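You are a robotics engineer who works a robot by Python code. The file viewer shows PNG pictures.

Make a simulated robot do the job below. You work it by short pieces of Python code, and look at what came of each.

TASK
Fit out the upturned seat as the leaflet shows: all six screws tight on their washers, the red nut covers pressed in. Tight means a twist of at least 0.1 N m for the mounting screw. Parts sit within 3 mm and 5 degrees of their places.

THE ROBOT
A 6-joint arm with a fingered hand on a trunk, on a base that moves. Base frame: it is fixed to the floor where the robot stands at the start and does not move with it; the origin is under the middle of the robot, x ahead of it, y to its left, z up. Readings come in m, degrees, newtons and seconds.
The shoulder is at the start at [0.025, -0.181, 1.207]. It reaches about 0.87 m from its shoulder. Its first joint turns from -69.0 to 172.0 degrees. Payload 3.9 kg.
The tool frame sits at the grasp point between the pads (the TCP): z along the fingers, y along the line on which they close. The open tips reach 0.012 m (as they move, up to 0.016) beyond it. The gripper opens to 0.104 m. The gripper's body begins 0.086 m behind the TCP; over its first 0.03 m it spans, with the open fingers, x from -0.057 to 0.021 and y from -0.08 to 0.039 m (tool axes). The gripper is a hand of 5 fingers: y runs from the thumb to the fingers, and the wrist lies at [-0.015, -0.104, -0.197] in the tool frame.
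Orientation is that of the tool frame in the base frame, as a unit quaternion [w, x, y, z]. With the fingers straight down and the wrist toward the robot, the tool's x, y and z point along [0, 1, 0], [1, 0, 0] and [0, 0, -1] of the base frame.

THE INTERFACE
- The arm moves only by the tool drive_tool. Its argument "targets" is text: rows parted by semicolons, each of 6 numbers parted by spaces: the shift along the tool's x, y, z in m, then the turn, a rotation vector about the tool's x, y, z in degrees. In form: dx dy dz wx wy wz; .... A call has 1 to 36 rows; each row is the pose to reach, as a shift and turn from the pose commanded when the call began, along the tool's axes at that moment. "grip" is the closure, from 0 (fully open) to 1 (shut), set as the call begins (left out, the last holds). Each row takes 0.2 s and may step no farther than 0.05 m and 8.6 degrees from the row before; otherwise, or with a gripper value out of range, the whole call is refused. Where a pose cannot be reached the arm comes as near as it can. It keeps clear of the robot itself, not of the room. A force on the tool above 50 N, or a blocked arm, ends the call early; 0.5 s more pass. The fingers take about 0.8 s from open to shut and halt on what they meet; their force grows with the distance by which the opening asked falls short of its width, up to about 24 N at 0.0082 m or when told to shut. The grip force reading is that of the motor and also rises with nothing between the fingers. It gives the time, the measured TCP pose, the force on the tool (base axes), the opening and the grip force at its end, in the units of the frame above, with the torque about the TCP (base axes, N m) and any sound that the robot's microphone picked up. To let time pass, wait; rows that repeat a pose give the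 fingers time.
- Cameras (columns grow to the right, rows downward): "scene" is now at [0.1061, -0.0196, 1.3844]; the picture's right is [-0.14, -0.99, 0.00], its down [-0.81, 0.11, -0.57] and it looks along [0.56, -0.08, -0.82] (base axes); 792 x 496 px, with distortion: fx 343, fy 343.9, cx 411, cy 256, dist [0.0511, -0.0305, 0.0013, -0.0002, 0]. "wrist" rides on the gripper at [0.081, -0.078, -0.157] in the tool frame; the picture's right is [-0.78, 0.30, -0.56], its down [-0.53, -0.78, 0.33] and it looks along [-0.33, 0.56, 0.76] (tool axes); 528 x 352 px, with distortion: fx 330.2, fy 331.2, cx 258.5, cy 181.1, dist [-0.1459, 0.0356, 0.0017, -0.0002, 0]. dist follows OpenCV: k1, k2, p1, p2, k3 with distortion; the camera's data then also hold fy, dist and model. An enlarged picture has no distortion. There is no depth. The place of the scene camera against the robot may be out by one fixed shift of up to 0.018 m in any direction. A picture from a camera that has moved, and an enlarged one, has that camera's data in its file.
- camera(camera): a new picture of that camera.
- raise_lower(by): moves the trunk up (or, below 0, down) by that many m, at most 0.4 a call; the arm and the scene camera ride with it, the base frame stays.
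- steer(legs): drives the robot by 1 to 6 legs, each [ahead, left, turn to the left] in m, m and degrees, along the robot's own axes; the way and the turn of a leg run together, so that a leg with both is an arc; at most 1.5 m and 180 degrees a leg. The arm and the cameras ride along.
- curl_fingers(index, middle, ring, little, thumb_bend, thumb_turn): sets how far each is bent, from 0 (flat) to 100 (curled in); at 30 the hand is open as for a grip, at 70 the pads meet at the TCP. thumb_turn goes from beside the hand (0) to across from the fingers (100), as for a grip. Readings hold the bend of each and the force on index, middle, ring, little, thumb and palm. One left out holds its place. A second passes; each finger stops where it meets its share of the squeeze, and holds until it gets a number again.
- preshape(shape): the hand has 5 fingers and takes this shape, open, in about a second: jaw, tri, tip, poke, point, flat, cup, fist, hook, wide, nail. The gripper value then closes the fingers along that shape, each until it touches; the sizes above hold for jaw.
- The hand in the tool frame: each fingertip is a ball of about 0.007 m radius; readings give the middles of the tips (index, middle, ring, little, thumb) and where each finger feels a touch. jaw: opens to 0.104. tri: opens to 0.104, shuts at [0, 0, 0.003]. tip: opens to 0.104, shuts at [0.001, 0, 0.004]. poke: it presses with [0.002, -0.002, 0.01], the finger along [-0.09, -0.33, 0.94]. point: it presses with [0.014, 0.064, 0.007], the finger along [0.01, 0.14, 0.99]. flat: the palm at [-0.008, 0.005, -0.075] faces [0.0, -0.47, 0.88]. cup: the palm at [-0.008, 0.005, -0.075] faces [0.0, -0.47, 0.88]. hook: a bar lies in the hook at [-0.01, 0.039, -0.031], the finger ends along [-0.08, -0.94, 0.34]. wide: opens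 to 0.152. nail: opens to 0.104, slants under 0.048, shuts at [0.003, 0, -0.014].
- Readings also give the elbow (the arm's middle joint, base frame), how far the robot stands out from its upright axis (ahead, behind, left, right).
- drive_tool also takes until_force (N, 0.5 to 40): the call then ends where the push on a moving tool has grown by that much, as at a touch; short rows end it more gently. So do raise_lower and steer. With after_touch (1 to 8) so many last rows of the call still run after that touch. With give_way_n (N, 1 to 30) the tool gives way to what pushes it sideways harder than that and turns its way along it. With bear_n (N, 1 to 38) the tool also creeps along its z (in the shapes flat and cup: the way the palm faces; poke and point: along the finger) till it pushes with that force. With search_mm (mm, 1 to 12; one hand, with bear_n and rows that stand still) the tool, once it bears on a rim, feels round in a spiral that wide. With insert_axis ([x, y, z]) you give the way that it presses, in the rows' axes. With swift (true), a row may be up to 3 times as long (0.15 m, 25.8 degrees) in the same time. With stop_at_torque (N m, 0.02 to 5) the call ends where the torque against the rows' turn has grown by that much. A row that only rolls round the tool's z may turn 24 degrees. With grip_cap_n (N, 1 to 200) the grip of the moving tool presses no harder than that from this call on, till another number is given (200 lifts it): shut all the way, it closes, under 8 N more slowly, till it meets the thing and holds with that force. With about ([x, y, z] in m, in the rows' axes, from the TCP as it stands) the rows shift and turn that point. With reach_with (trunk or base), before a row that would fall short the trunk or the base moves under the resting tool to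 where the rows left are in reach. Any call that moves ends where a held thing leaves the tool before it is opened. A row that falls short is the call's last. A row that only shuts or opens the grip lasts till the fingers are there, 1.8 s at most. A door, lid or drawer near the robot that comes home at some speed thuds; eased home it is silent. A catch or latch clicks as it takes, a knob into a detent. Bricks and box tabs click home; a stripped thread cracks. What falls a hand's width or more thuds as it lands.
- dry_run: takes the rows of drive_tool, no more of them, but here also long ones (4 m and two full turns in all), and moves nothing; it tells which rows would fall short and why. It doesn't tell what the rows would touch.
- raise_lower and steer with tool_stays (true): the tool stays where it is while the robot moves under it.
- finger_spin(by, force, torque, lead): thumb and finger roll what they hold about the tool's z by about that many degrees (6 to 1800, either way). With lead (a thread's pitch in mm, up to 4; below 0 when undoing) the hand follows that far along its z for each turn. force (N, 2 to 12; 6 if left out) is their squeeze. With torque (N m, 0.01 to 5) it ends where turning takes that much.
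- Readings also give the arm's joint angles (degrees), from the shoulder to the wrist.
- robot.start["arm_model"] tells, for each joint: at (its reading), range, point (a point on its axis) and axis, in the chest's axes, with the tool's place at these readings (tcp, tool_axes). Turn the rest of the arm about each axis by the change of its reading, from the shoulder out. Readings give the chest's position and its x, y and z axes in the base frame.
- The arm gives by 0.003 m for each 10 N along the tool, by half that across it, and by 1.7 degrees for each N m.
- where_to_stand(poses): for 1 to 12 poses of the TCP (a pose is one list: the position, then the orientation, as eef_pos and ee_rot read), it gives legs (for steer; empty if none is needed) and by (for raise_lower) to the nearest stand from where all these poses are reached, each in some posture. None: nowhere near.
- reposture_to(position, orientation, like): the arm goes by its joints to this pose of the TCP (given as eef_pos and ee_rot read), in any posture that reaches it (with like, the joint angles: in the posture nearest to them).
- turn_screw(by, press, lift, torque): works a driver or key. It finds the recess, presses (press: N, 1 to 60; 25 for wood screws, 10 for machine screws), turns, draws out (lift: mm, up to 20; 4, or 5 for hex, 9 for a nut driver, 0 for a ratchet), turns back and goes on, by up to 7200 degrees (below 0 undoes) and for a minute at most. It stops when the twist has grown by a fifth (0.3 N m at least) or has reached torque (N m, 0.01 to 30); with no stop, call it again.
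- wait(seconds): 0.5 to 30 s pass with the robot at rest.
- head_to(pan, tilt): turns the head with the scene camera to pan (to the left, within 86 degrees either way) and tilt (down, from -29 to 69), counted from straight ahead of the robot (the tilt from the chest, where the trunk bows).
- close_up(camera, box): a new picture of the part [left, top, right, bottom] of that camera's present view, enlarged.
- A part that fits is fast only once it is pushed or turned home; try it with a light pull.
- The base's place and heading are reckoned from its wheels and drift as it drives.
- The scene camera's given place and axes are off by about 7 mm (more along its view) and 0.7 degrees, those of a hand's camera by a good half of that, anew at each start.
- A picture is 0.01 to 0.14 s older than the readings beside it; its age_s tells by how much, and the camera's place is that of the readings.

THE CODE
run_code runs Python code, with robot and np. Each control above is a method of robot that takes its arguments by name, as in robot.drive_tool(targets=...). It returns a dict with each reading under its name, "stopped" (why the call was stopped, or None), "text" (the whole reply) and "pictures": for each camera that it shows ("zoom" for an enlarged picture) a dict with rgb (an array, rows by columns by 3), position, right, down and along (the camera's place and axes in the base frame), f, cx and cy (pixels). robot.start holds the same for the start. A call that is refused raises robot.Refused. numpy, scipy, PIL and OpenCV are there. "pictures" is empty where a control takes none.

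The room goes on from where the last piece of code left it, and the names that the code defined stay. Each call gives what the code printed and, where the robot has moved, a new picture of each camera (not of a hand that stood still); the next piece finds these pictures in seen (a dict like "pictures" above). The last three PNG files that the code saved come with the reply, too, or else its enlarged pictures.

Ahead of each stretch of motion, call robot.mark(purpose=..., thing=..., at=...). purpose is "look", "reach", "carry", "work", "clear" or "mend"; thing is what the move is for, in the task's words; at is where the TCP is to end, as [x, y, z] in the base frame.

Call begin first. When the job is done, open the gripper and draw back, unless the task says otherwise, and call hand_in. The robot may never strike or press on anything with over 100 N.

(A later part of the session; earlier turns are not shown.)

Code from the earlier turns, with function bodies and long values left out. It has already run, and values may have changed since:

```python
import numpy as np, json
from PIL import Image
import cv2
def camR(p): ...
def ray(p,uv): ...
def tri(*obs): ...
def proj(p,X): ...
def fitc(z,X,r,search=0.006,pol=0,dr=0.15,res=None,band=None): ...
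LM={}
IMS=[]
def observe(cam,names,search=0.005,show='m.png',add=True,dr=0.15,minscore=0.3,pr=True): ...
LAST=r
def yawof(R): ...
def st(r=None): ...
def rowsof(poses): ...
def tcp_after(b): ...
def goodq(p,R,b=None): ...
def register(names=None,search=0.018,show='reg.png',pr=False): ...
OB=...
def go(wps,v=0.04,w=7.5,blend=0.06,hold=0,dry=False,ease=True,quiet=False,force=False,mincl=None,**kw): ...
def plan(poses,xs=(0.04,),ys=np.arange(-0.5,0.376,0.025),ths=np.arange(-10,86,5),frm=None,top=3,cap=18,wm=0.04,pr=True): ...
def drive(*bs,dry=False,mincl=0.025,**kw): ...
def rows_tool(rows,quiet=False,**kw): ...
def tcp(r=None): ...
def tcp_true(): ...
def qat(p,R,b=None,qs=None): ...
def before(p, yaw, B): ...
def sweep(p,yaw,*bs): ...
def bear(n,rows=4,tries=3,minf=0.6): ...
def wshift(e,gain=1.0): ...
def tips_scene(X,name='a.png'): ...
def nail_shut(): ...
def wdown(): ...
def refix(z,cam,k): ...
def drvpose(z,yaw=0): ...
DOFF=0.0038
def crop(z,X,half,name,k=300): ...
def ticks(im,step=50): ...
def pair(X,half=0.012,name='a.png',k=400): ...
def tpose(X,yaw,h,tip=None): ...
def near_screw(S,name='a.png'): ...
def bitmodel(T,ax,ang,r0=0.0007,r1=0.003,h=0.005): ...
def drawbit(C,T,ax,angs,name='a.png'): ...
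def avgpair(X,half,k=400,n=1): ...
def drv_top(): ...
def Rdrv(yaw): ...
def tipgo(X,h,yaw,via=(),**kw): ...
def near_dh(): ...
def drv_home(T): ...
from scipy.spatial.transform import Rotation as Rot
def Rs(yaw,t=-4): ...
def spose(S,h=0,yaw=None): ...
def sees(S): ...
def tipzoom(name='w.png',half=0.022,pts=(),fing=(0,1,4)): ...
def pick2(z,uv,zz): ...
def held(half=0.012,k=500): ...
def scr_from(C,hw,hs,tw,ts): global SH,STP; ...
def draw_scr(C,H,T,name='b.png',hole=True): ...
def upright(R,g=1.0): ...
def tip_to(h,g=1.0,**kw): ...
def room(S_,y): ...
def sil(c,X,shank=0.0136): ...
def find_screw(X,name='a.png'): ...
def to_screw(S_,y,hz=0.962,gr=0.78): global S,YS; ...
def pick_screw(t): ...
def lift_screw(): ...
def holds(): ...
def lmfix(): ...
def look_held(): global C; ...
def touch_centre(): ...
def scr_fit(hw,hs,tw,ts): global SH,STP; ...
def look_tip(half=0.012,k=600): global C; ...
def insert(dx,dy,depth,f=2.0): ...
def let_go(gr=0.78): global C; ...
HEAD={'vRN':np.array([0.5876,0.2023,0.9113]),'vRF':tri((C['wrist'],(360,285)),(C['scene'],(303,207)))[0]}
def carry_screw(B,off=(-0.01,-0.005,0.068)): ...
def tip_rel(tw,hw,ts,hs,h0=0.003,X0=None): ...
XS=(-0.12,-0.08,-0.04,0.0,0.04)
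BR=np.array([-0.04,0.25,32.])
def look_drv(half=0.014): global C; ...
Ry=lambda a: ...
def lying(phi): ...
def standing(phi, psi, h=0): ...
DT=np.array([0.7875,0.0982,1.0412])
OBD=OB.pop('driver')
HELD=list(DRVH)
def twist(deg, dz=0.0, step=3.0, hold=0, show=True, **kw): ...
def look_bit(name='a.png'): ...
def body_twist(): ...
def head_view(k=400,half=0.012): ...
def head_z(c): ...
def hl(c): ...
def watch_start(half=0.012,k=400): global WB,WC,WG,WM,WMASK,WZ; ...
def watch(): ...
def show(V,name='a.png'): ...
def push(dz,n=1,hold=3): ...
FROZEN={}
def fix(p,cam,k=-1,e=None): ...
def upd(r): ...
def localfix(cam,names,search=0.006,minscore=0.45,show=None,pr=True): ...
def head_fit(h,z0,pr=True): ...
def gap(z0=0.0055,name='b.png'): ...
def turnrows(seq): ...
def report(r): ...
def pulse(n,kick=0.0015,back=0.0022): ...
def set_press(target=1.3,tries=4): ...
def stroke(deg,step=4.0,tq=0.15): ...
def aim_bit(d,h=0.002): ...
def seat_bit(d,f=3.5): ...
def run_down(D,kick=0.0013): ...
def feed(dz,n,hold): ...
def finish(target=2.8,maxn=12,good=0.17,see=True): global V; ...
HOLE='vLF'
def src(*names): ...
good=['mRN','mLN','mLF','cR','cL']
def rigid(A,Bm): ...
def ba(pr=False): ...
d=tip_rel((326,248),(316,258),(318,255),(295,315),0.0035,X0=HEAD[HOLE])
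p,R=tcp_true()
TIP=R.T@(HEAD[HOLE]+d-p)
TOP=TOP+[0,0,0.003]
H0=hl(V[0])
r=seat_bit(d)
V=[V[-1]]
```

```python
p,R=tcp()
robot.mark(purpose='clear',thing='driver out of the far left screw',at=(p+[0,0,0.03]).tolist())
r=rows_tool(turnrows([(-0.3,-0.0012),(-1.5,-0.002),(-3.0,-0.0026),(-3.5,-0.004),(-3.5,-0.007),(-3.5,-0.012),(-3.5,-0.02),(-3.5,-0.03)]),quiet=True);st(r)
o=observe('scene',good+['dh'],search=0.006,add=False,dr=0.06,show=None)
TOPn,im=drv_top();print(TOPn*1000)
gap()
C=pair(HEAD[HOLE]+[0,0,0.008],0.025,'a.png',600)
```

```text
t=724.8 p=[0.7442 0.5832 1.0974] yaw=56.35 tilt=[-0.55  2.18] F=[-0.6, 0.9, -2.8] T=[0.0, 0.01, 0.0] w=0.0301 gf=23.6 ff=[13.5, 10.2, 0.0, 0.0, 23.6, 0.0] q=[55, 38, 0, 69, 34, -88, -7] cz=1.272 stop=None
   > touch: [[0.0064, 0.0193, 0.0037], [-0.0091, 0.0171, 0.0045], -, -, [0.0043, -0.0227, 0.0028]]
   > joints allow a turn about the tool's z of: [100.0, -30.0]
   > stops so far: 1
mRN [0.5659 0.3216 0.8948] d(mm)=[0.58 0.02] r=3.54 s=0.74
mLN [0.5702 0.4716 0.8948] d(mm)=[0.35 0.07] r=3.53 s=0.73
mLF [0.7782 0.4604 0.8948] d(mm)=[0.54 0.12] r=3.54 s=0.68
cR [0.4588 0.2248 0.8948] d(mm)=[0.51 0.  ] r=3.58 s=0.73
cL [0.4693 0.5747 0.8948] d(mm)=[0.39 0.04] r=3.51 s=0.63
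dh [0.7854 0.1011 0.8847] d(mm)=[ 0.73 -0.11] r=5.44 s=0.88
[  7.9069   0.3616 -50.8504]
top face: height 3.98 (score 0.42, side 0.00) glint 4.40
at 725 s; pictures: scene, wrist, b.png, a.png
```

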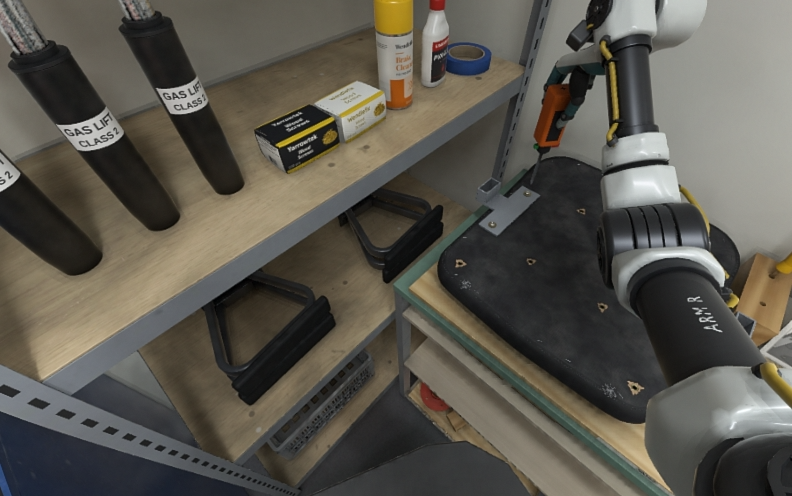

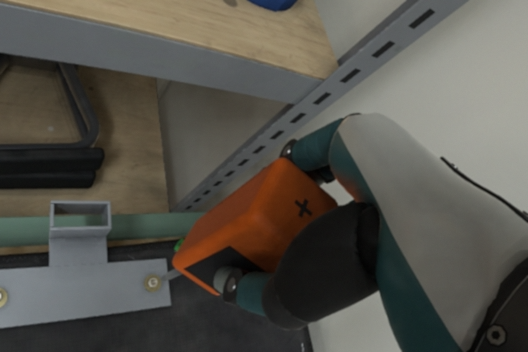

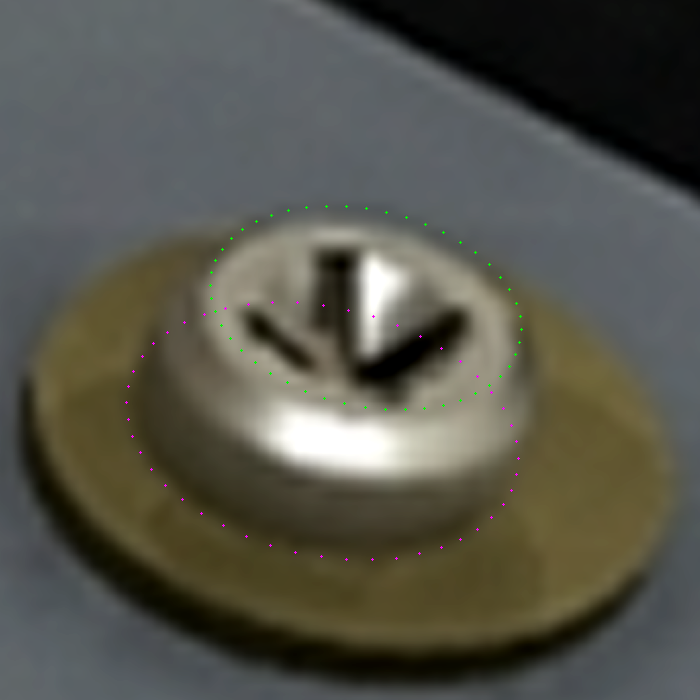

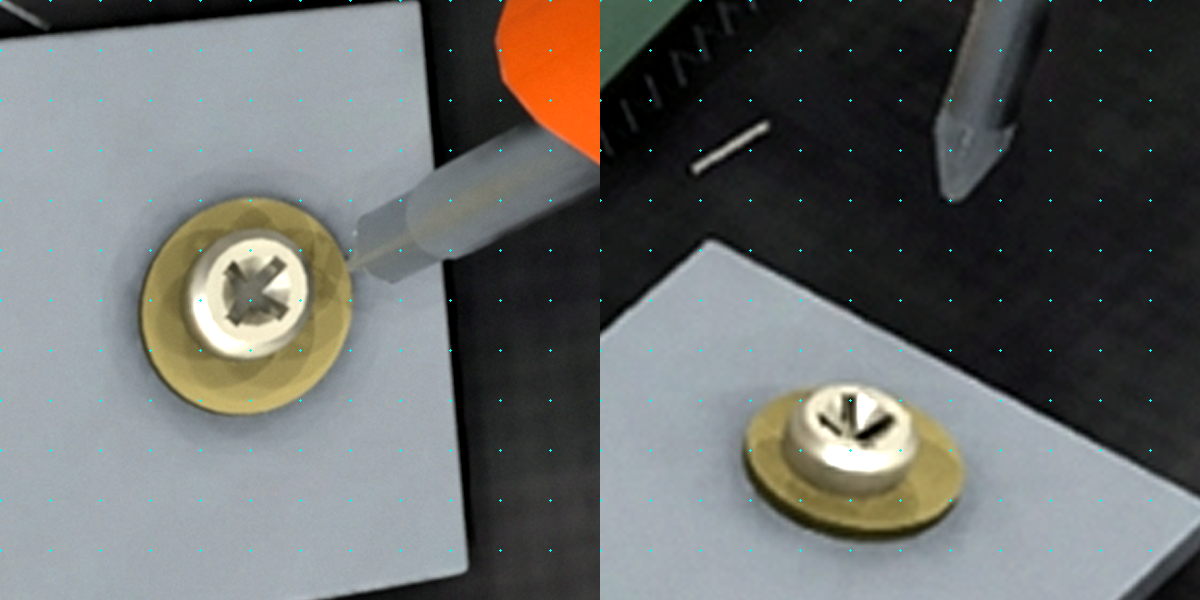

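```python
HEAD['vLF'][2]=0.9057;HEAD['vLN'][2]=0.9057;HEAD['vRN'][2]=0.9057
d=tip_rel((363,258),(256,290),(355,200),(255,415),0.021,X0=HEAD[HOLE])
p,R=tcp_true();print('TIP by this',R.T@(HEAD[HOLE]+d-p)*1000,TIP*1000)
print(OB,HELD,DT,DOFF,OBD)
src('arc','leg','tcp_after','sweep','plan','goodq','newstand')
```

```text
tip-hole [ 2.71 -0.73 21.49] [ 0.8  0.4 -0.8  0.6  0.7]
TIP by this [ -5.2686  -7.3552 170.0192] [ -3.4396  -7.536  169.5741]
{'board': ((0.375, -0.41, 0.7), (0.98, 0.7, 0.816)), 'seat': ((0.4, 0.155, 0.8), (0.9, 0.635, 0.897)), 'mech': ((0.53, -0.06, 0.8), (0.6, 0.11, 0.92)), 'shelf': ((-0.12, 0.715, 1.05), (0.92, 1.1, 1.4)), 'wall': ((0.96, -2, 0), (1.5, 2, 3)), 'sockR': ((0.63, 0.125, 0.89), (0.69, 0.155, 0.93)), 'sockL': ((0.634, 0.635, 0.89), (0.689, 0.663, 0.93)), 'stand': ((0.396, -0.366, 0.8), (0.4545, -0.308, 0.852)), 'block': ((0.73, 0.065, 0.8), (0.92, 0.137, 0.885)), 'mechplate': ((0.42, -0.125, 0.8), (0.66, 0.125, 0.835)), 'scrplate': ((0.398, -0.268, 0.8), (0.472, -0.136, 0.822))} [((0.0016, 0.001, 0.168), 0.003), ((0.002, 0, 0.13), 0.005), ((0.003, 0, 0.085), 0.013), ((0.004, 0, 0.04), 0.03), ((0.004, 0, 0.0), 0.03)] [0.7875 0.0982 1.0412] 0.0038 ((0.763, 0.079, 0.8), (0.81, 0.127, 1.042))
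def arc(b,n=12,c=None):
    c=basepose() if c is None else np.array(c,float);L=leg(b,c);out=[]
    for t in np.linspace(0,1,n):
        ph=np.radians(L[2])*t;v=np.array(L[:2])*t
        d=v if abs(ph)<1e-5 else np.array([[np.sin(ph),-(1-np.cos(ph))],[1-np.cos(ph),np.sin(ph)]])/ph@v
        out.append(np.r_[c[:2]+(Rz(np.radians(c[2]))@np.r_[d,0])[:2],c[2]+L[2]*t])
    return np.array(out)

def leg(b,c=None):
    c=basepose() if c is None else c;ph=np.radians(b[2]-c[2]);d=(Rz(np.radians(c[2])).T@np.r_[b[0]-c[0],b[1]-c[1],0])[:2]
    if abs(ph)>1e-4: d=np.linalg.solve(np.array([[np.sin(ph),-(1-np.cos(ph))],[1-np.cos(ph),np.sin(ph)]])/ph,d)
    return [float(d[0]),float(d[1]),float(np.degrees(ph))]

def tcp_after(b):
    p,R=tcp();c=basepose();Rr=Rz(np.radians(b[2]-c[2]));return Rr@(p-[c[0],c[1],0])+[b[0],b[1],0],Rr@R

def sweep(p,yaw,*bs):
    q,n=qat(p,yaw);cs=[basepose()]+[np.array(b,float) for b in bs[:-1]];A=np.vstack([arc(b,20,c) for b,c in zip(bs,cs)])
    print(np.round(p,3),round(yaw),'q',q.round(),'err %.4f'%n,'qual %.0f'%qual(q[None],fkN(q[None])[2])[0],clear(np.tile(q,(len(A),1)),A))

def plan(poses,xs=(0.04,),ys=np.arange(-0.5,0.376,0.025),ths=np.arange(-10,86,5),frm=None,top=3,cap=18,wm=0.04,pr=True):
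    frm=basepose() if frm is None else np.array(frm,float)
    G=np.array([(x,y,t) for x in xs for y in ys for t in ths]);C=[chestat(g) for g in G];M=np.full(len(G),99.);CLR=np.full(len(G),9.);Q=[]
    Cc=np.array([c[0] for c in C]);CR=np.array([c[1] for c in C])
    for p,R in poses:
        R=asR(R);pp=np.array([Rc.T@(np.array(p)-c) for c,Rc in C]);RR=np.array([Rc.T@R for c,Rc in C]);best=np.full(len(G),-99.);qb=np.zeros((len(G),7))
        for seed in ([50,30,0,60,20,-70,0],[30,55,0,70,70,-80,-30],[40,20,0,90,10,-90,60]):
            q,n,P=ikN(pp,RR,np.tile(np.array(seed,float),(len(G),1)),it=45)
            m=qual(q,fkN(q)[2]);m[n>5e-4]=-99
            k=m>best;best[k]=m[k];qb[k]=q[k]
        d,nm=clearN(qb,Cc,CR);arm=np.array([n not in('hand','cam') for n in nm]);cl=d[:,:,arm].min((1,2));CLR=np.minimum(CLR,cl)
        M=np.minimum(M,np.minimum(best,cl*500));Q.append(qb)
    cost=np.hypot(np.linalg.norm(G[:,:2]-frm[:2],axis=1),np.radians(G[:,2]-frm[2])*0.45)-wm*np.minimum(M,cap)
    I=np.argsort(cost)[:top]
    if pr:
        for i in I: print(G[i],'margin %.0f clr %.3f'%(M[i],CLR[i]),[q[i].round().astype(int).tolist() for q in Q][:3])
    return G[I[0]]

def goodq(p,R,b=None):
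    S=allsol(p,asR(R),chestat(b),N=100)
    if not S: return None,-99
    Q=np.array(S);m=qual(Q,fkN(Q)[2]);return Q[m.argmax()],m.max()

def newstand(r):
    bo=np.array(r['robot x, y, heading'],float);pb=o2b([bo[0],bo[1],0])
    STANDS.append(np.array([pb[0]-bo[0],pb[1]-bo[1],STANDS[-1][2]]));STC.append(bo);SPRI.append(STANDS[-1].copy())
at 725 s; pictures: none, as the robot has not moved
```

```python
TIP=R.T@(HEAD[HOLE]+d-p);TOP=np.array([0.0079,0.0004,-0.048])
Rg=Rdrv(0);pg=LM['dh']+[0,0,0.012]-Rg@TIP;print(pg,goodq(pg,Rg,BR))
go([(tcp()[0]+[0,0,0.025],tcp()[1])],dry=True)
print(tcp_after(BR)[0],yawof(tcp_after(BR)[1]))
sweep(tcp()[0]+[0,0,0.025],56,BR)
```

```text
[0.786  0.0963 1.0669] (array([ 60.5714,  32.7761,   0.    ,  51.6787,  13.63  , -75.2316,  11.2252]), np.float64(24.49945513176272))
rows 2, model err 0.0002, quality 25 (end 25), clearance 0.044 held-seat at step 0, end q [59, 38, 0, 67, 33, -90, -8]
every row is in reach
[0.739  0.1161 1.0974] 25.9603804974131
[0.744 0.583 1.122] 56 q [ 60.  37.   0.  66.  30. -91.  -9.] err 0.0000 qual 24 (np.float64(0.052356255170170334), 'held-sockR at step 19')
at 725 s; pictures: scene, wrist
```

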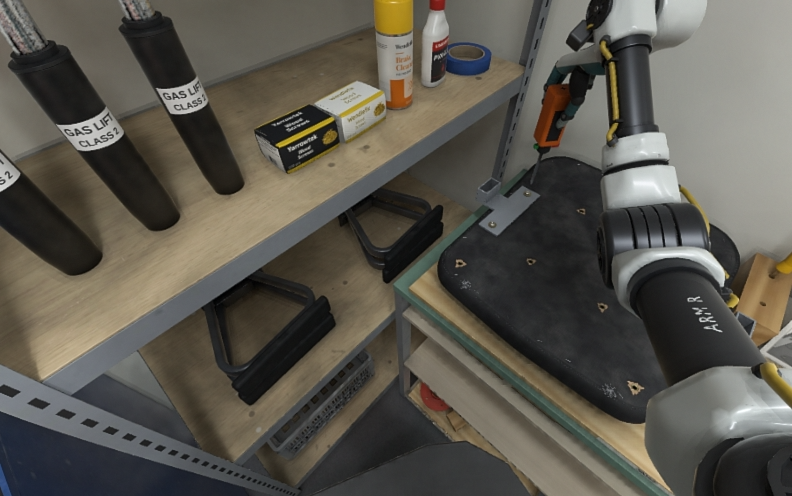

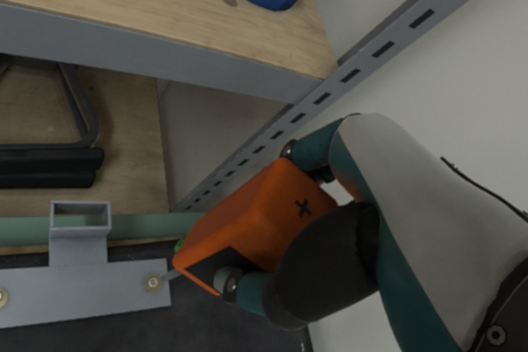

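```python
robot.mark(purpose='carry',thing='electric driver back to its block',at=[0.786,0.096,0.99])
drive(BR,mincl=0.02)
register(show=None);ba(pr=True)
tipgo(LM['dh'],0.010,0,via=[[-0.015,0.004,0.035]],mincl=0.005)
C=near_dh()
```

```text
sweep clearance 0.033 held-seat at step 0, base max x 0.004, tcp x max 0.773 end [0.739 0.116 1.097] yaw 26 | base [-0.0402  0.2507 30.7943]
t=727.1 p=[0.7363 0.1013 1.0964] yaw=24.74 tilt=[0.68 2.17] F=[-0.6, -0.1, -2.9] T=[-0.03, 0.0, 0.02] w=0.0301 gf=23.6 ff=[11.9, 12.1, 0.1, 0.0, 23.9, 0.0] q=[55, 38, 0, 69, 34, -88, -7] cz=1.272 stop=None
   > touch: [[0.0076, 0.0184, 0.0048], [-0.0086, 0.0199, 0.0037], -, -, [-0.0008, -0.0231, 0.004]]
   > stops so far: 1
registered on 8/8: shift at base [ 0.4 -1.9] mm, turn 0.49 deg, rms 0.14 mm; out: []
stand [-5.8  4.4 -7.3] max res 0.8
t=728.9 p=[0.7864 0.0969 1.0652] yaw=0.06 tilt=[2.2 3.4] F=[0.5, 0.5, -3.0] T=[-0.03, 0.01, 0.0] w=0.0299 gf=24.0 ff=[11.1, 12.2, 0.0, 0.0, 23.5, 0.1] q=[60, 31, 0, 53, 12, -76, 12] cz=1.272 stop=None
   > touch: [[0.0093, 0.0179, 0.0038], [-0.0081, 0.0186, 0.0038], -, -, [-0.0008, -0.0227, 0.0029]]
   > joints allow a turn about the tool's z of: [50.0, -30.0]
   > stops so far: 1
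localfix scene ['mRN', 'mLN', 'cR', 'dh'] e/sig [-0.1  0.3 -0.1  0.1 -0.2  0.1] max res 0.3
localfix wrist ['vRF', 'dh'] e/sig [-1.   0.6  6.1 -1.2  0.1  3.2] max res 3.5
expected tip - hole [ 0.92  1.12 11.96]
at 729 s; pictures: scene, wrist, a.png
```

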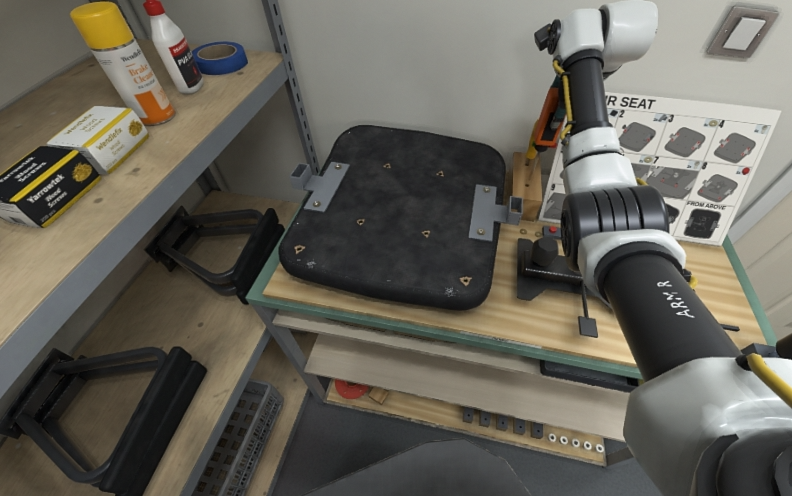

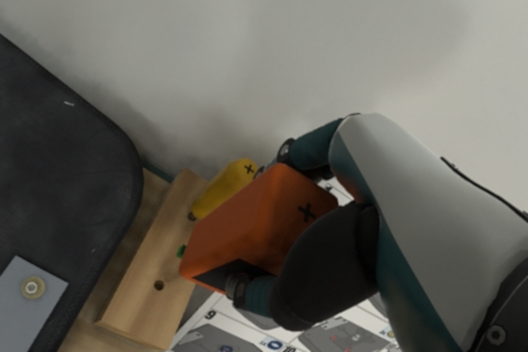

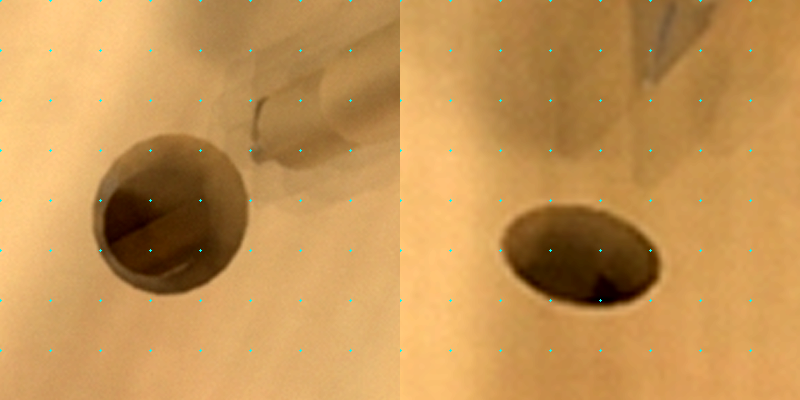

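```python
d=tip_rel((257,132),(171,214),(250,85),(182,256),0.012,X0=LM['dh'])
p,R=tcp_true();print('TIP by this',R.T@(LM['dh']+d-p)*1000,TIP*1000)
TOPn,im=drv_top();print(TOPn*1000)
p,R=tcp();Tn=R.T@(LM['dh']+d-tcp_true()[0]);ax=R@(Tn-TOPn);print(np.degrees(ax/np.linalg.norm(ax)))
FROZEN.pop('wrist',None);localfix('wrist',['dh']);p,R=tcp_true();print('TIP by this',R.T@(LM['dh']+d-p)*1000)
```

```text
tip-hole [ 4.34 -1.01 11.96] [ 1.1  0.7 -1.3 -0.2 -0.1]
TIP by this [ -7.4595  -3.9779 170.021 ] [ -5.2686  -7.3552 170.0192]
[  5.4887  -0.5713 -50.9003]
[  1.2359  -0.0739 -57.2824]
localfix wrist ['dh'] e/sig [-0.2 -0.6  0.1  0.3 -0.1  0.1] max res 0.1
TIP by this [ -6.5115  -4.5661 168.6212]
at 729 s; pictures: 3793_zoom.png, 3795_zoom.png
```

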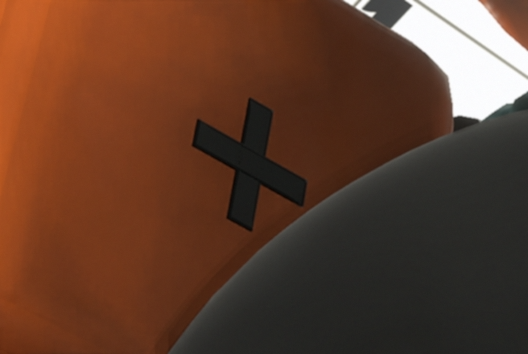

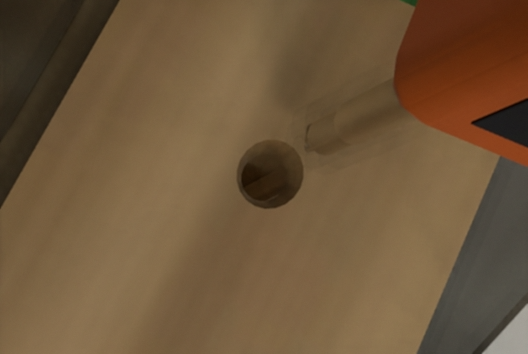

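```python
TIP=np.array([-0.0068,-0.0044,0.169]);TOP=np.array([0.0055,-0.0006,-0.049])
p,R=tcp();T=p+R@TIP;ax=R@(TIP-TOP);ax/=np.linalg.norm(ax);w_=np.cross(ax,[0,0,-1]);Rn_=Rot.from_rotvec(w_).as_matrix()@R
rows=[]
for f,h in((0.6,0.009),(1,0.005),(1,0.001),(1,-0.006),(1,-0.018),(1,-0.032),(1,-0.046),(1,-0.058),(1,-0.068)):
    Rr=Rot.from_rotvec(f*w_).as_matrix()@R;rows.append((T-np.r_[d[:2]*f,d[2]]+[0,0,h]-Rr@TIP,Rr))
robot.mark(purpose='carry',thing='electric driver into its block',at=rows[-1][0].tolist())
r=upd(robot.drive_tool(targets=rowsof(rows),until_force=3.5));st(r)
```

```text
t=733.0 p=[0.787  0.0988 0.9888] yaw=0.01 tilt=[0.82 3.34] F=[-0.4, 0.2, -1.2] T=[0.0, 0.0, 0.02] w=0.0301 gf=23.9 ff=[12.7, 11.8, 0.0, 0.0, 24.4, 0.1] q=[56, 30, 0, 47, 13, -67, 12] cz=1.272 stop=stopped in row 9: the force on the tool changed by as much as was asked; the commanded pose now lies on the row's line, as far along as the tool got
   > touch: [[0.0088, 0.0191, 0.0042], [-0.0078, 0.0194, 0.0036], -, -, [0.0008, -0.0227, 0.0028]]
   > joints allow a turn about the tool's z of: [40.0, -30.0]
   > stops so far: 1
   > stopped in row 9: the force on the tool changed by as much as was asked; the commanded pose now lies on the row's line, as far along as the tool got
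at 733 s; pictures: scene, wrist
```

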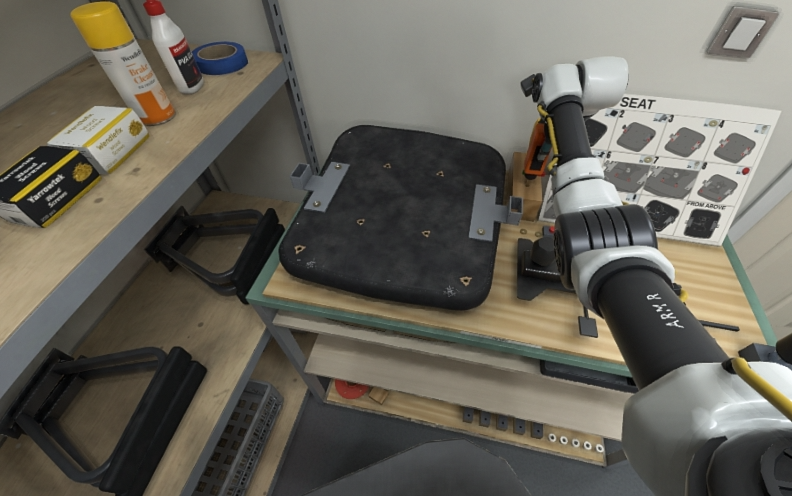

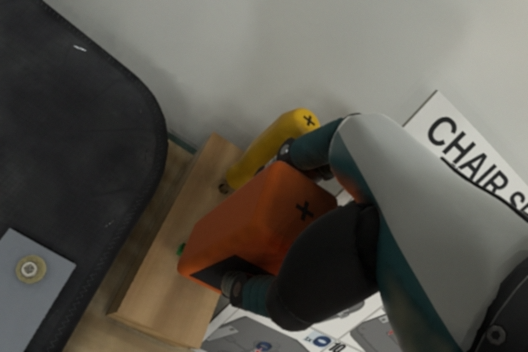

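```python
Xm=np.array([0.565,0.0,0.85]);cand=[]
for i,im in enumerate(IMS):
    try:
        f=fix(im['full'],im['cam'],im['k'],im['e'])
    except Exception as e: continue
    if np.dot(Xm-f['position'],f['along'])<0.05: continue
    xc=(Xm-f['position'])@camR(f);u=xc[:2]/xc[2]
    if abs(u[0])<0.65 and abs(u[1])<0.45: cand.append((i,im['cam'],round(float(xc[2]),2),f['position'].round(2).tolist()))
print(cand)
T_=[cv2.resize(IMS[c[0]]['full']['rgb'],(396,248)).copy() for c in cand[:24]]
for t_,c in zip(T_,cand): cv2.putText(t_,str(c[0]),(5,20),0,0.7,(255,255,0),2)
while len(T_)%4: T_.append(T_[0]*0)
Image.fromarray(np.vstack([np.hstack(T_[i:i+4]) for i in range(0,len(T_),4)])).save('a.png')
```

```text
[(0, 'scene', 0.67, [0.11, -0.04, 1.38]), (1, 'scene', 0.67, [0.16, 0.01, 1.38]), (4, 'scene', 0.67, [0.15, -0.09, 1.38]), (7, 'scene', 0.67, [0.16, -0.09, 1.38]), (9, 'scene', 0.67, [0.16, -0.09, 1.38]), (10, 'scene', 0.66, [0.15, -0.05, 1.38]), (11, 'wrist', 0.34, [0.61, -0.21, 1.13]), (12, 'scene', 0.66, [0.15, -0.05, 1.38]), (13, 'wrist', 0.38, [0.61, -0.17, 1.21]), (14, 'scene', 0.73, [0.14, -0.06, 1.45]), (16, 'scene', 0.73, [0.14, -0.06, 1.45]), (18, 'scene', 0.73, [0.14, -0.06, 1.45]), (19, 'scene', 0.73, [0.14, 0.12, 1.45]), (20, 'wrist', 0.28, [0.54, -0.23, 1.04]), (21, 'scene', 0.73, [0.14, 0.12, 1.45]), (24, 'scene', 0.74, [0.14, 0.11, 1.45]), (27, 'scene', 0.74, [0.14, 0.11, 1.45]), (28, 'scene', 0.73, [0.14, 0.18, 1.45]), (29, 'scene', 0.73, [0.15, 0.09, 1.45]), (30, 'scene', 0.71, [0.14, 0.16, 1.45]), (31, 'scene', 0.73, [0.14, -0.05, 1.45]), (33, 'scene', 0.75, [0.1, 0.15, 1.45]), (35, 'scene', 0.68, [0.15, 0.26, 1.45]), (36, 'scene', 0.8, [0.08, 0.21, 1.45]), (37, 'scene', 0.68, [0.14, 0.26, 1.45]), (38, 'scene', 0.79, [0.09, 0.19, 1.45]), (39, 'scene',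 0.77, [0.1, 0.24, 1.45]), (40, 'scene', 0.79, [0.09, 0.19, 1.45]), (41, 'scene', 0.77, [0.11, 0.24, 1.45]), (42, 'scene', 0.79, [0.09, 0.19, 1.45]), (44, 'scene', 0.79, [0.09, 0.19, 1.45]), (46, 'scene', 0.75, [0.06, 0.26, 1.45]), (48, 'scene', 0.75, [0.06, 0.26, 1.45])]
at 733 s; pictures: a.png
```

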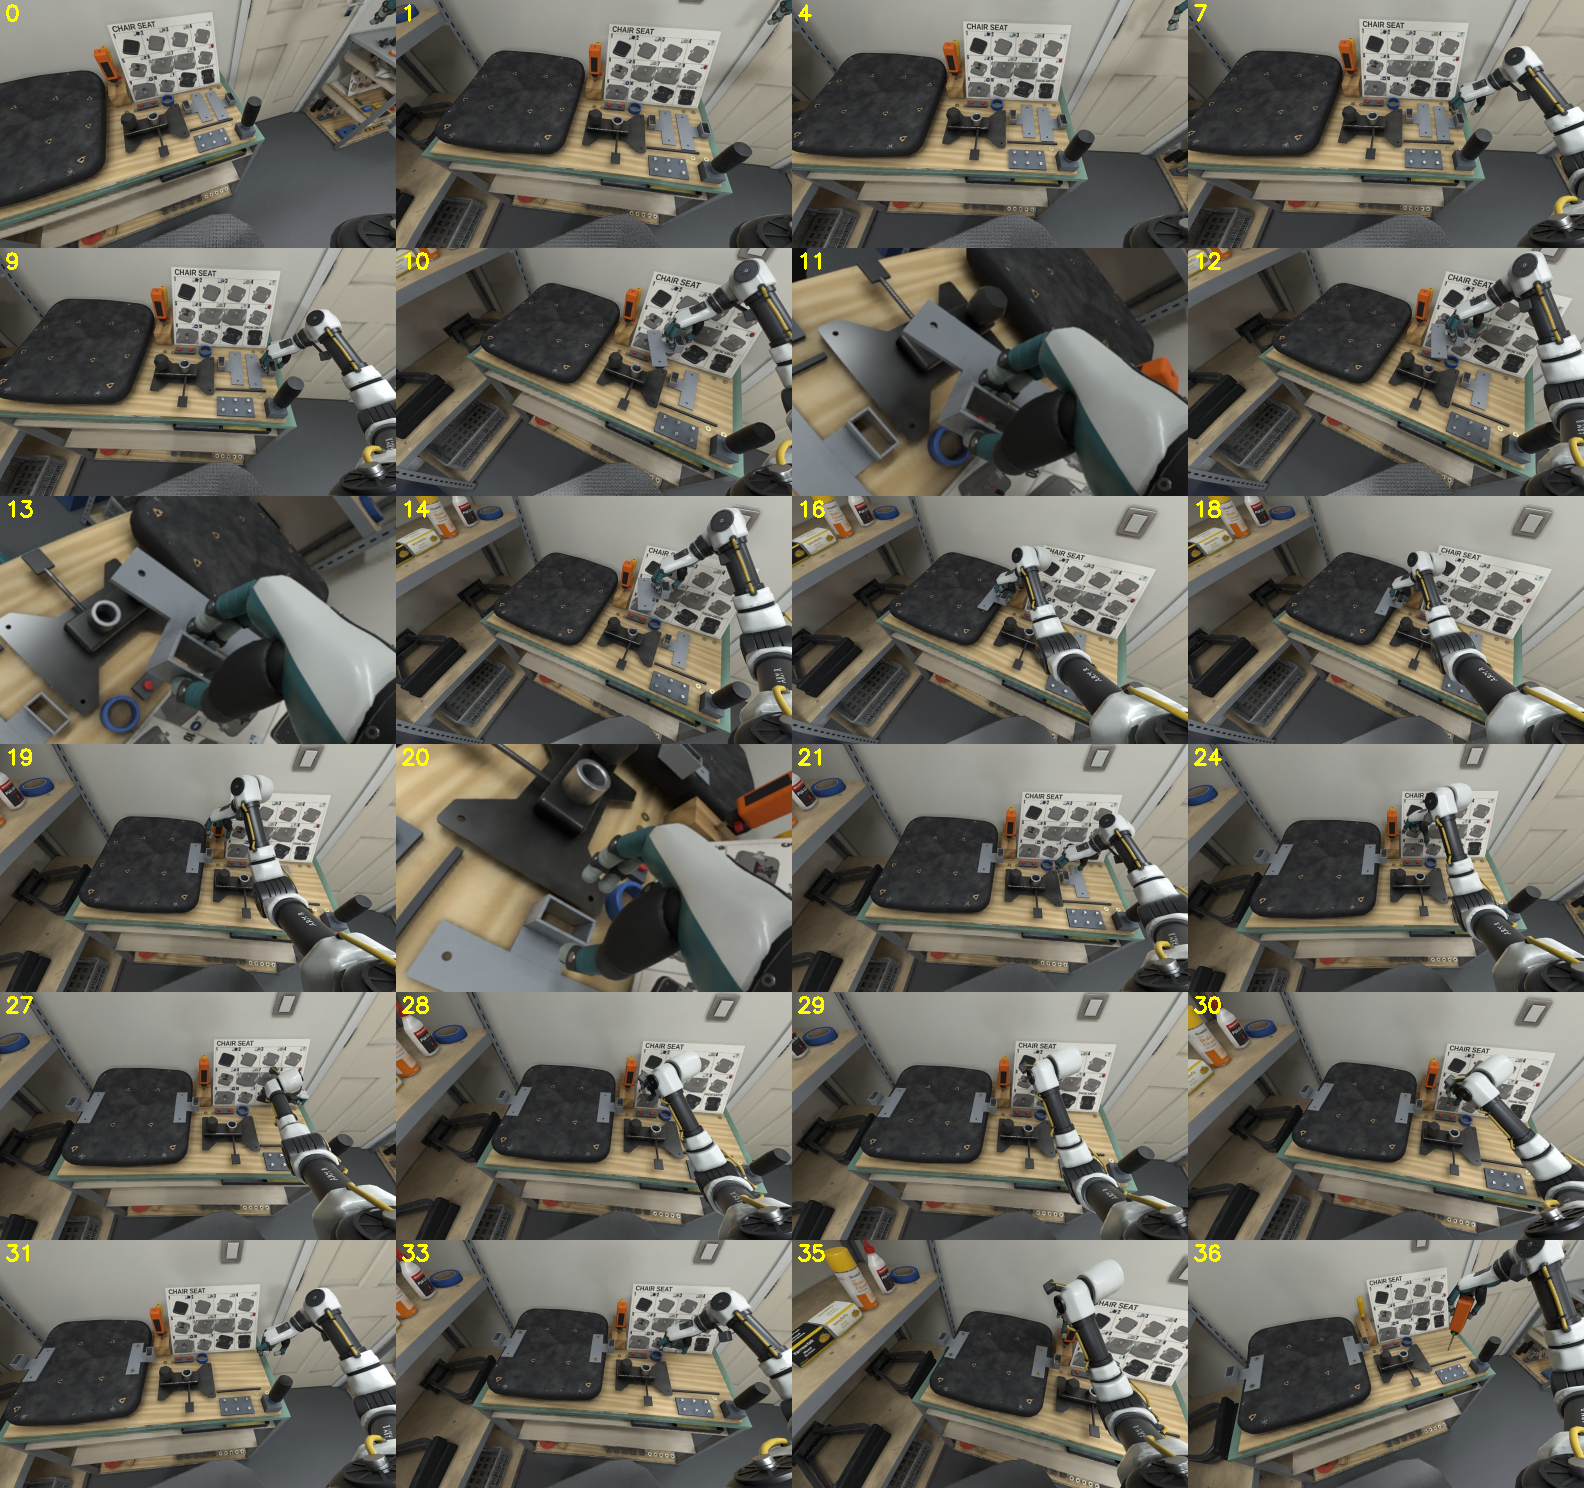

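```python
def old(i): im=IMS[i];return fix(im['full'],im['cam'],im['k'],im['e'])
for i,nm in((13,'a.png'),(20,'b.png')):
    Image.fromarray(ticks(cv2.resize(old(i)['rgb'],None,fx=2.5,fy=2.5,interpolation=cv2.INTER_CUBIC))).save(nm)
f=old(9);u=proj(f,Xm)[0];print(u)
Image.fromarray(ticks(cv2.resize(f['rgb'][200:340,280:460],None,fx=6,fy=6,interpolation=cv2.INTER_CUBIC))).save('c.png')
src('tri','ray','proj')
```

```text
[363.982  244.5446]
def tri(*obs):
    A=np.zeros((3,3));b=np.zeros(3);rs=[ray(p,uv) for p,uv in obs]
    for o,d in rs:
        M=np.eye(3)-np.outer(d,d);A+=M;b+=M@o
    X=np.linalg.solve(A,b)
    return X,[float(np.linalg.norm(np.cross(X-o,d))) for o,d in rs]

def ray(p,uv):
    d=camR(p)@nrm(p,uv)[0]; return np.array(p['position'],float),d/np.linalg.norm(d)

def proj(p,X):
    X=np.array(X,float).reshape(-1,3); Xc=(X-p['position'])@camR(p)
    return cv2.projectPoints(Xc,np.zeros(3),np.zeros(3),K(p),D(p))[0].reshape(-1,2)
at 733 s; pictures: a.png, b.png, c.png
```

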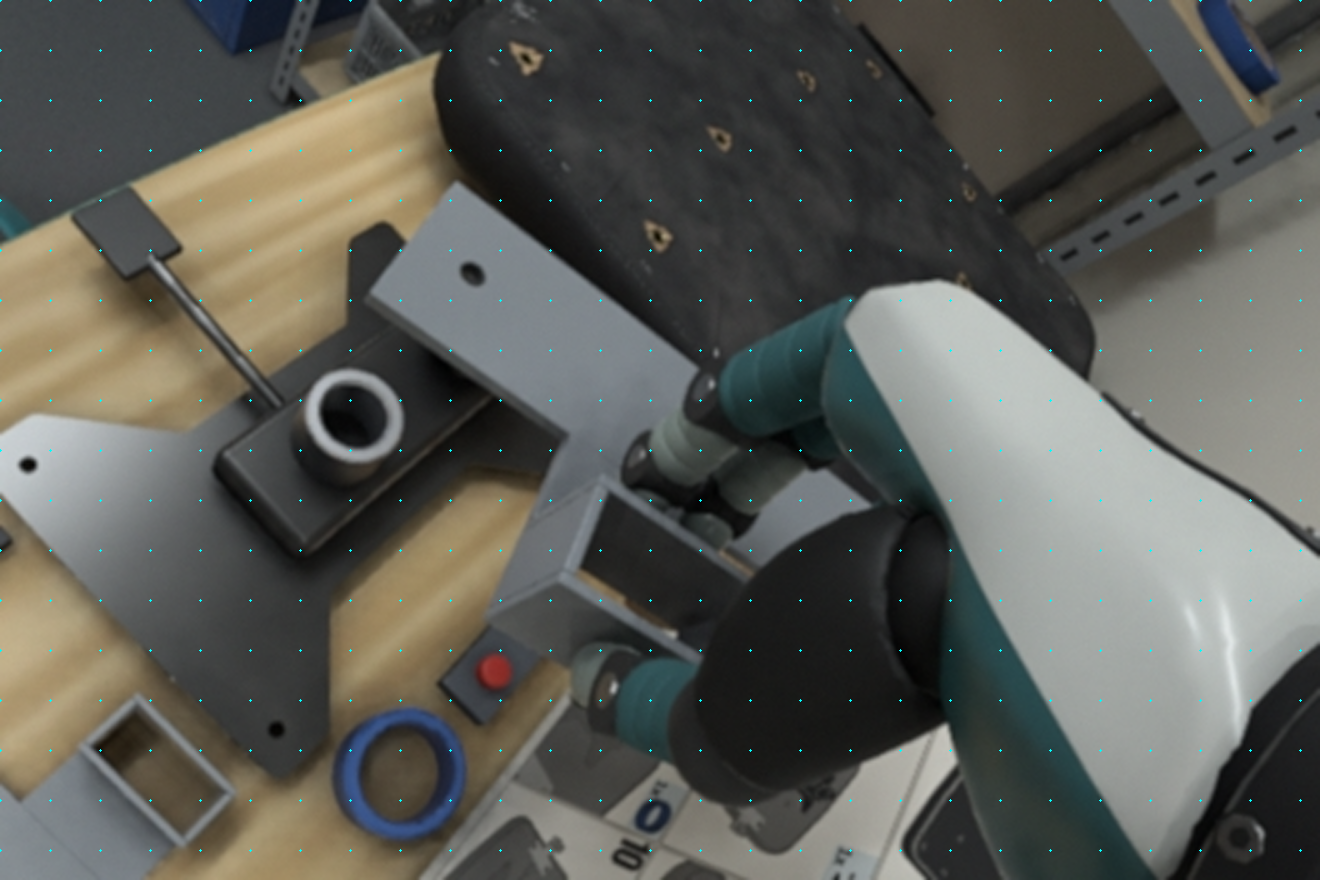

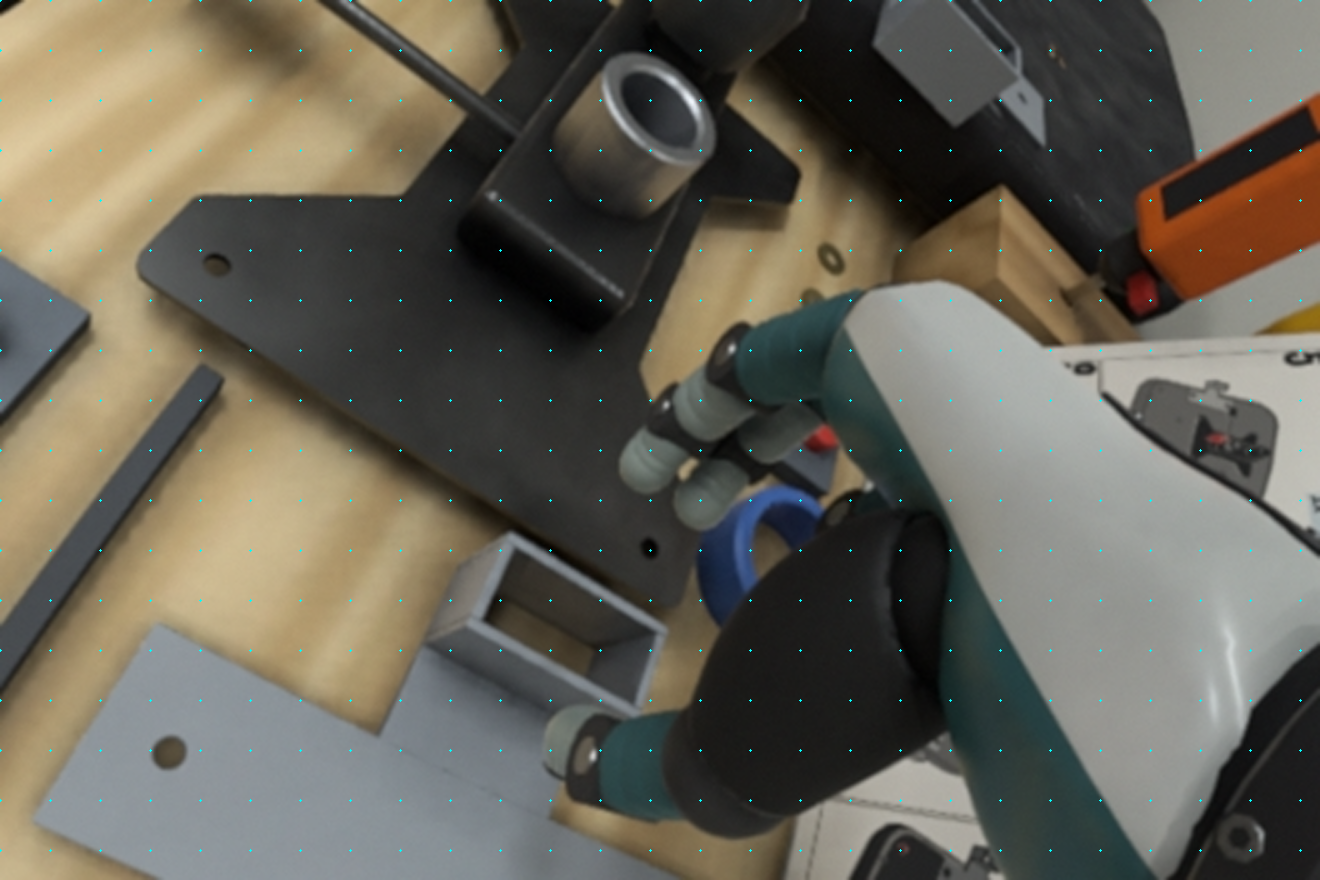

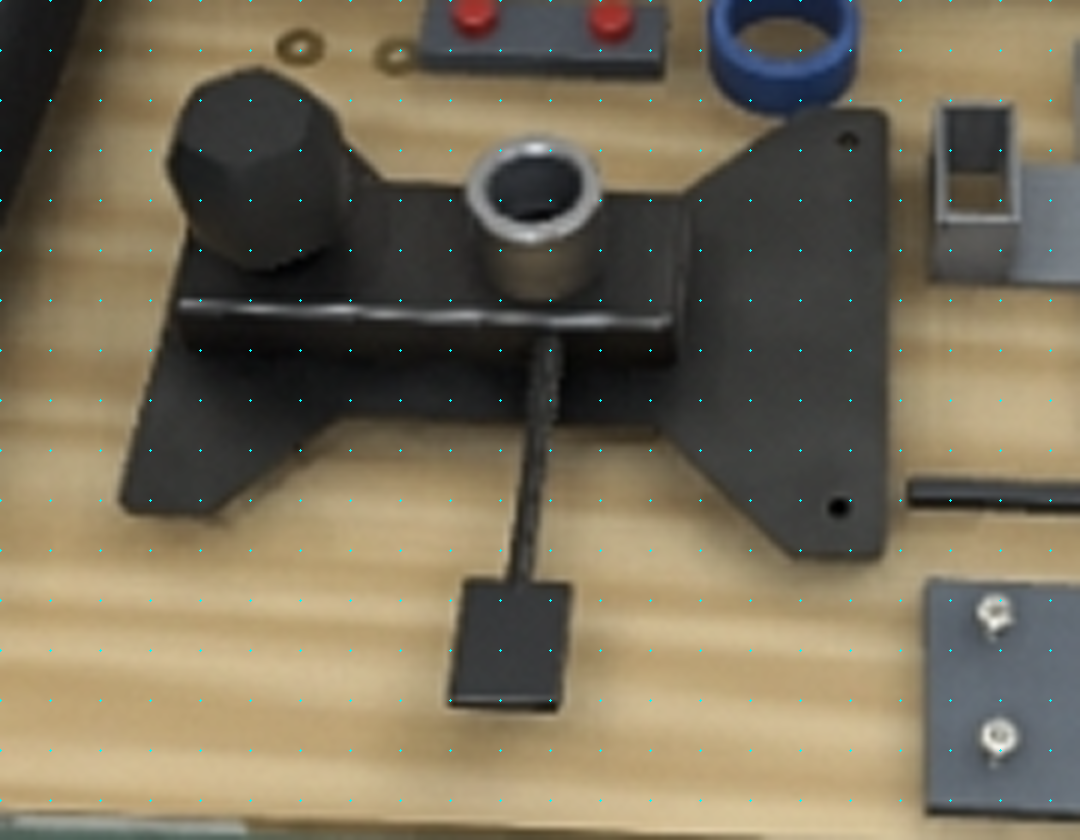

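```python
A13,A20,A9=old(13),old(20),old(9)
u_=lambda x,y:((x+.5)/2.5-.5,(y+.5)/2.5-.5)
s_=lambda x,y:((x+.5)/6-.5+280,(y+.5)/6-.5+200)
P={'hubtop':[(A13,u_(354,416)),(A20,u_(658,109)),(A9,s_(535,190))],
'box near -y top':[(A13,u_(224,459)),(A20,u_(492,196)),(A9,s_(668,320))],
'box far -y top':[(A13,u_(308,545)),(A20,u_(625,298)),(A9,s_(686,205))],
'kN':[(A13,u_(28,465)),(A20,u_(217,265)),(A9,s_(839,507))],
'kF':[(A13,u_(276,729)),(A20,u_(650,548)),(A9,s_(848,140))],
'waistN':[(A13,u_(187,431)),(A20,u_(401,195)),(A9,s_(660,425))],
'waistF':[(A13,u_(331,603)),(A20,u_(640,368)),(A9,s_(686,192))],
'wingN in':[(A13,u_(350,240)),(A9,s_(210,513))],
'wingN out':[(A13,u_(386,222)),(A9,s_(121,508))],
'lever root':[(A13,u_(277,402)),(A20,u_(515,131)),(A9,s_(547,340))],
'lever end':[(A13,u_(153,260)),(A9,s_(518,582))],
'paddle':[(A13,u_(73,215)),(A9,s_(560,700))],
'ring':[(A13,u_(404,772)),(A9,s_(784,18))]}
for k,v in P.items(): X,e=tri(*v);print(k,X.round(4),np.round(np.array(e)*1000,1))
def onz(p,uv,z): o,d=ray(p,uv);return o+d*(z-o[2])/d[2]
print('box +y near top',onz(A9,s_(182,303),0.853),'knob top',onz(A9,s_(255,120),0.916))
for nm,r_ in(('out',0.019),('in',0.014)):
    for A_ in(A13,):
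        f=fitc(dict(A_,**{}),np.array([0.565,-0.011,0.891]),r_,0.004,0,0.15);print(nm,f['C'],f['r'],f['score'])
```

```text
hubtop [ 0.565  -0.0126  0.8899] [0.2 0.3 0.4]
box near -y top [ 0.5407 -0.0546  0.8583] [1.1 0.9 0.6]
box far -y top [ 0.5907 -0.055   0.857 ] [1.6 0.8 2.1]
kN [ 0.49   -0.11    0.8334] [0.3 0.4 0.7]
kF [ 0.6395 -0.1109  0.8342] [0.4 0.6 1. ]
waistN [ 0.5172 -0.0523  0.834 ] [0.9 1.  0.5]
waistF [ 0.6149 -0.0549  0.8332] [2.5 2.4 0.2]
wingN in [0.4807 0.0824 0.833 ] [0.2 0.2]
wingN out [0.4818 0.1095 0.832 ] [0.1 0.1]
lever root [ 0.5344 -0.0175  0.8526] [0.8 0.9 1.6]
lever end [ 0.4488 -0.0171  0.8534] [0.5 0.5]
paddle [ 0.4125 -0.0321  0.8533] [0.1 0.1]
ring [ 0.6919 -0.0871  0.8405] [1.2 1.2]
box +y near top [0.5447 0.0995 0.853 ] knob top [0.5664 0.0688 0.916 ]
out [ 0.5666 -0.0108  0.891 ] 0.02001795772671467 0.5735420406284086
in [ 0.5665 -0.0116  0.891 ] 0.01386109417200812 0.5658677221478862
at 733 s; pictures: none, as the robot has not moved
```

```python
mN=(LM['mRN']+LM['mLN'])/2;mF=(LM['mRF']+LM['mLF'])/2;U=(mF-mN)/np.linalg.norm(mF-mN);YS=np.degrees(np.arctan2(U[1],U[0]));print(mN,mF,YS,np.linalg.norm(mF-mN))
PK=np.array([0.565,0.011,0.848]);PL=np.r_[(mN+U*0.1215)[:2],0.914];print(PL)
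print(XS)
for y0 in(0,):
    plan([(PK,y0),(PK+[0,0,0.12],y0)],xs=(-0.04,0.0,0.04),ys=np.arange(0,0.401,0.05),ths=np.arange(-30,86,10))
    plan([(PL,y0-90+YS),(PL+[0,0,0.05],y0-90+YS)],xs=(-0.04,0.0,0.04),ys=np.arange(0,0.401,0.05),ths=np.arange(-30,86,10),top=6)
print(goodq(PK,0),goodq(PL,-91.7))
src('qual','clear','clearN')
```

```text
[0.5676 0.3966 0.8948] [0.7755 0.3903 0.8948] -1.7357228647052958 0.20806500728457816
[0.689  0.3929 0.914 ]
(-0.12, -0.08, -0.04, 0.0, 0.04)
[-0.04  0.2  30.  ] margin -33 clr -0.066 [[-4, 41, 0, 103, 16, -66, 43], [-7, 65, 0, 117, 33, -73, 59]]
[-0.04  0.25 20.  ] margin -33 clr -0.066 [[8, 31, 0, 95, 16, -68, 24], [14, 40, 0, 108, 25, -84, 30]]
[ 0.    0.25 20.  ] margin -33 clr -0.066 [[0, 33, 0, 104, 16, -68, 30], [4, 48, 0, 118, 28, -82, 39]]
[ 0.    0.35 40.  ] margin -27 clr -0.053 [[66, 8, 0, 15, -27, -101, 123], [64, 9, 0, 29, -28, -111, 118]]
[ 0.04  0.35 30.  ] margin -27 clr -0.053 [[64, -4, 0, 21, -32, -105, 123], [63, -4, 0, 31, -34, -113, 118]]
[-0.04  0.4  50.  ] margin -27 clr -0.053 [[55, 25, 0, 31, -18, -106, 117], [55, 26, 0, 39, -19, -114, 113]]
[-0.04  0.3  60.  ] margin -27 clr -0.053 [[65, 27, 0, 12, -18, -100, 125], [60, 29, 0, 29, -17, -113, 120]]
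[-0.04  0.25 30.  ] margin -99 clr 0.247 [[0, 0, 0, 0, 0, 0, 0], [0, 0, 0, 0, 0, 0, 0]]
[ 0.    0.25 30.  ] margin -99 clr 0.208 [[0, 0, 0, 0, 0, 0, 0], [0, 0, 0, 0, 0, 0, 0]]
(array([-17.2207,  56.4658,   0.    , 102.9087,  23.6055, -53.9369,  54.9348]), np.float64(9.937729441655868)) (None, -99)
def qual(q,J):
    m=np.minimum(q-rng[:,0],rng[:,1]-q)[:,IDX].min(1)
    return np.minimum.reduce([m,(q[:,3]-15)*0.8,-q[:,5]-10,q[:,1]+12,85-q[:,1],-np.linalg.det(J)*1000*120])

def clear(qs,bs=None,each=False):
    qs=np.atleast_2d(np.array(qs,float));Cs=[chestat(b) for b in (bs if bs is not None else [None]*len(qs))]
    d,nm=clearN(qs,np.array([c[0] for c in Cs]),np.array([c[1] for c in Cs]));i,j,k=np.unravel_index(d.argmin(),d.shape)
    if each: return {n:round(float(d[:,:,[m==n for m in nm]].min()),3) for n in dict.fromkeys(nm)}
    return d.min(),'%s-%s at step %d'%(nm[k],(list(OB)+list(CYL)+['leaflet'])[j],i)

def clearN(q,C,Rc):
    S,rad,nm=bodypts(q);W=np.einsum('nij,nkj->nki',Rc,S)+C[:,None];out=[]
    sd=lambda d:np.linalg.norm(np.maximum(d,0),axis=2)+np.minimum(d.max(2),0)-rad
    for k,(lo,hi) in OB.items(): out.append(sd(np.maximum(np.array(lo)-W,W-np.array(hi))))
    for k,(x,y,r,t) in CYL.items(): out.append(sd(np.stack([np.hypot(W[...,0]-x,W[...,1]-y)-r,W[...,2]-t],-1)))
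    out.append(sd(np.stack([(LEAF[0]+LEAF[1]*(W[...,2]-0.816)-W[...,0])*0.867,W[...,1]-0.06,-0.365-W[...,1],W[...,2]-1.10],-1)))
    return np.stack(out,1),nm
at 733 s; pictures: none, as the robot has not moved
```

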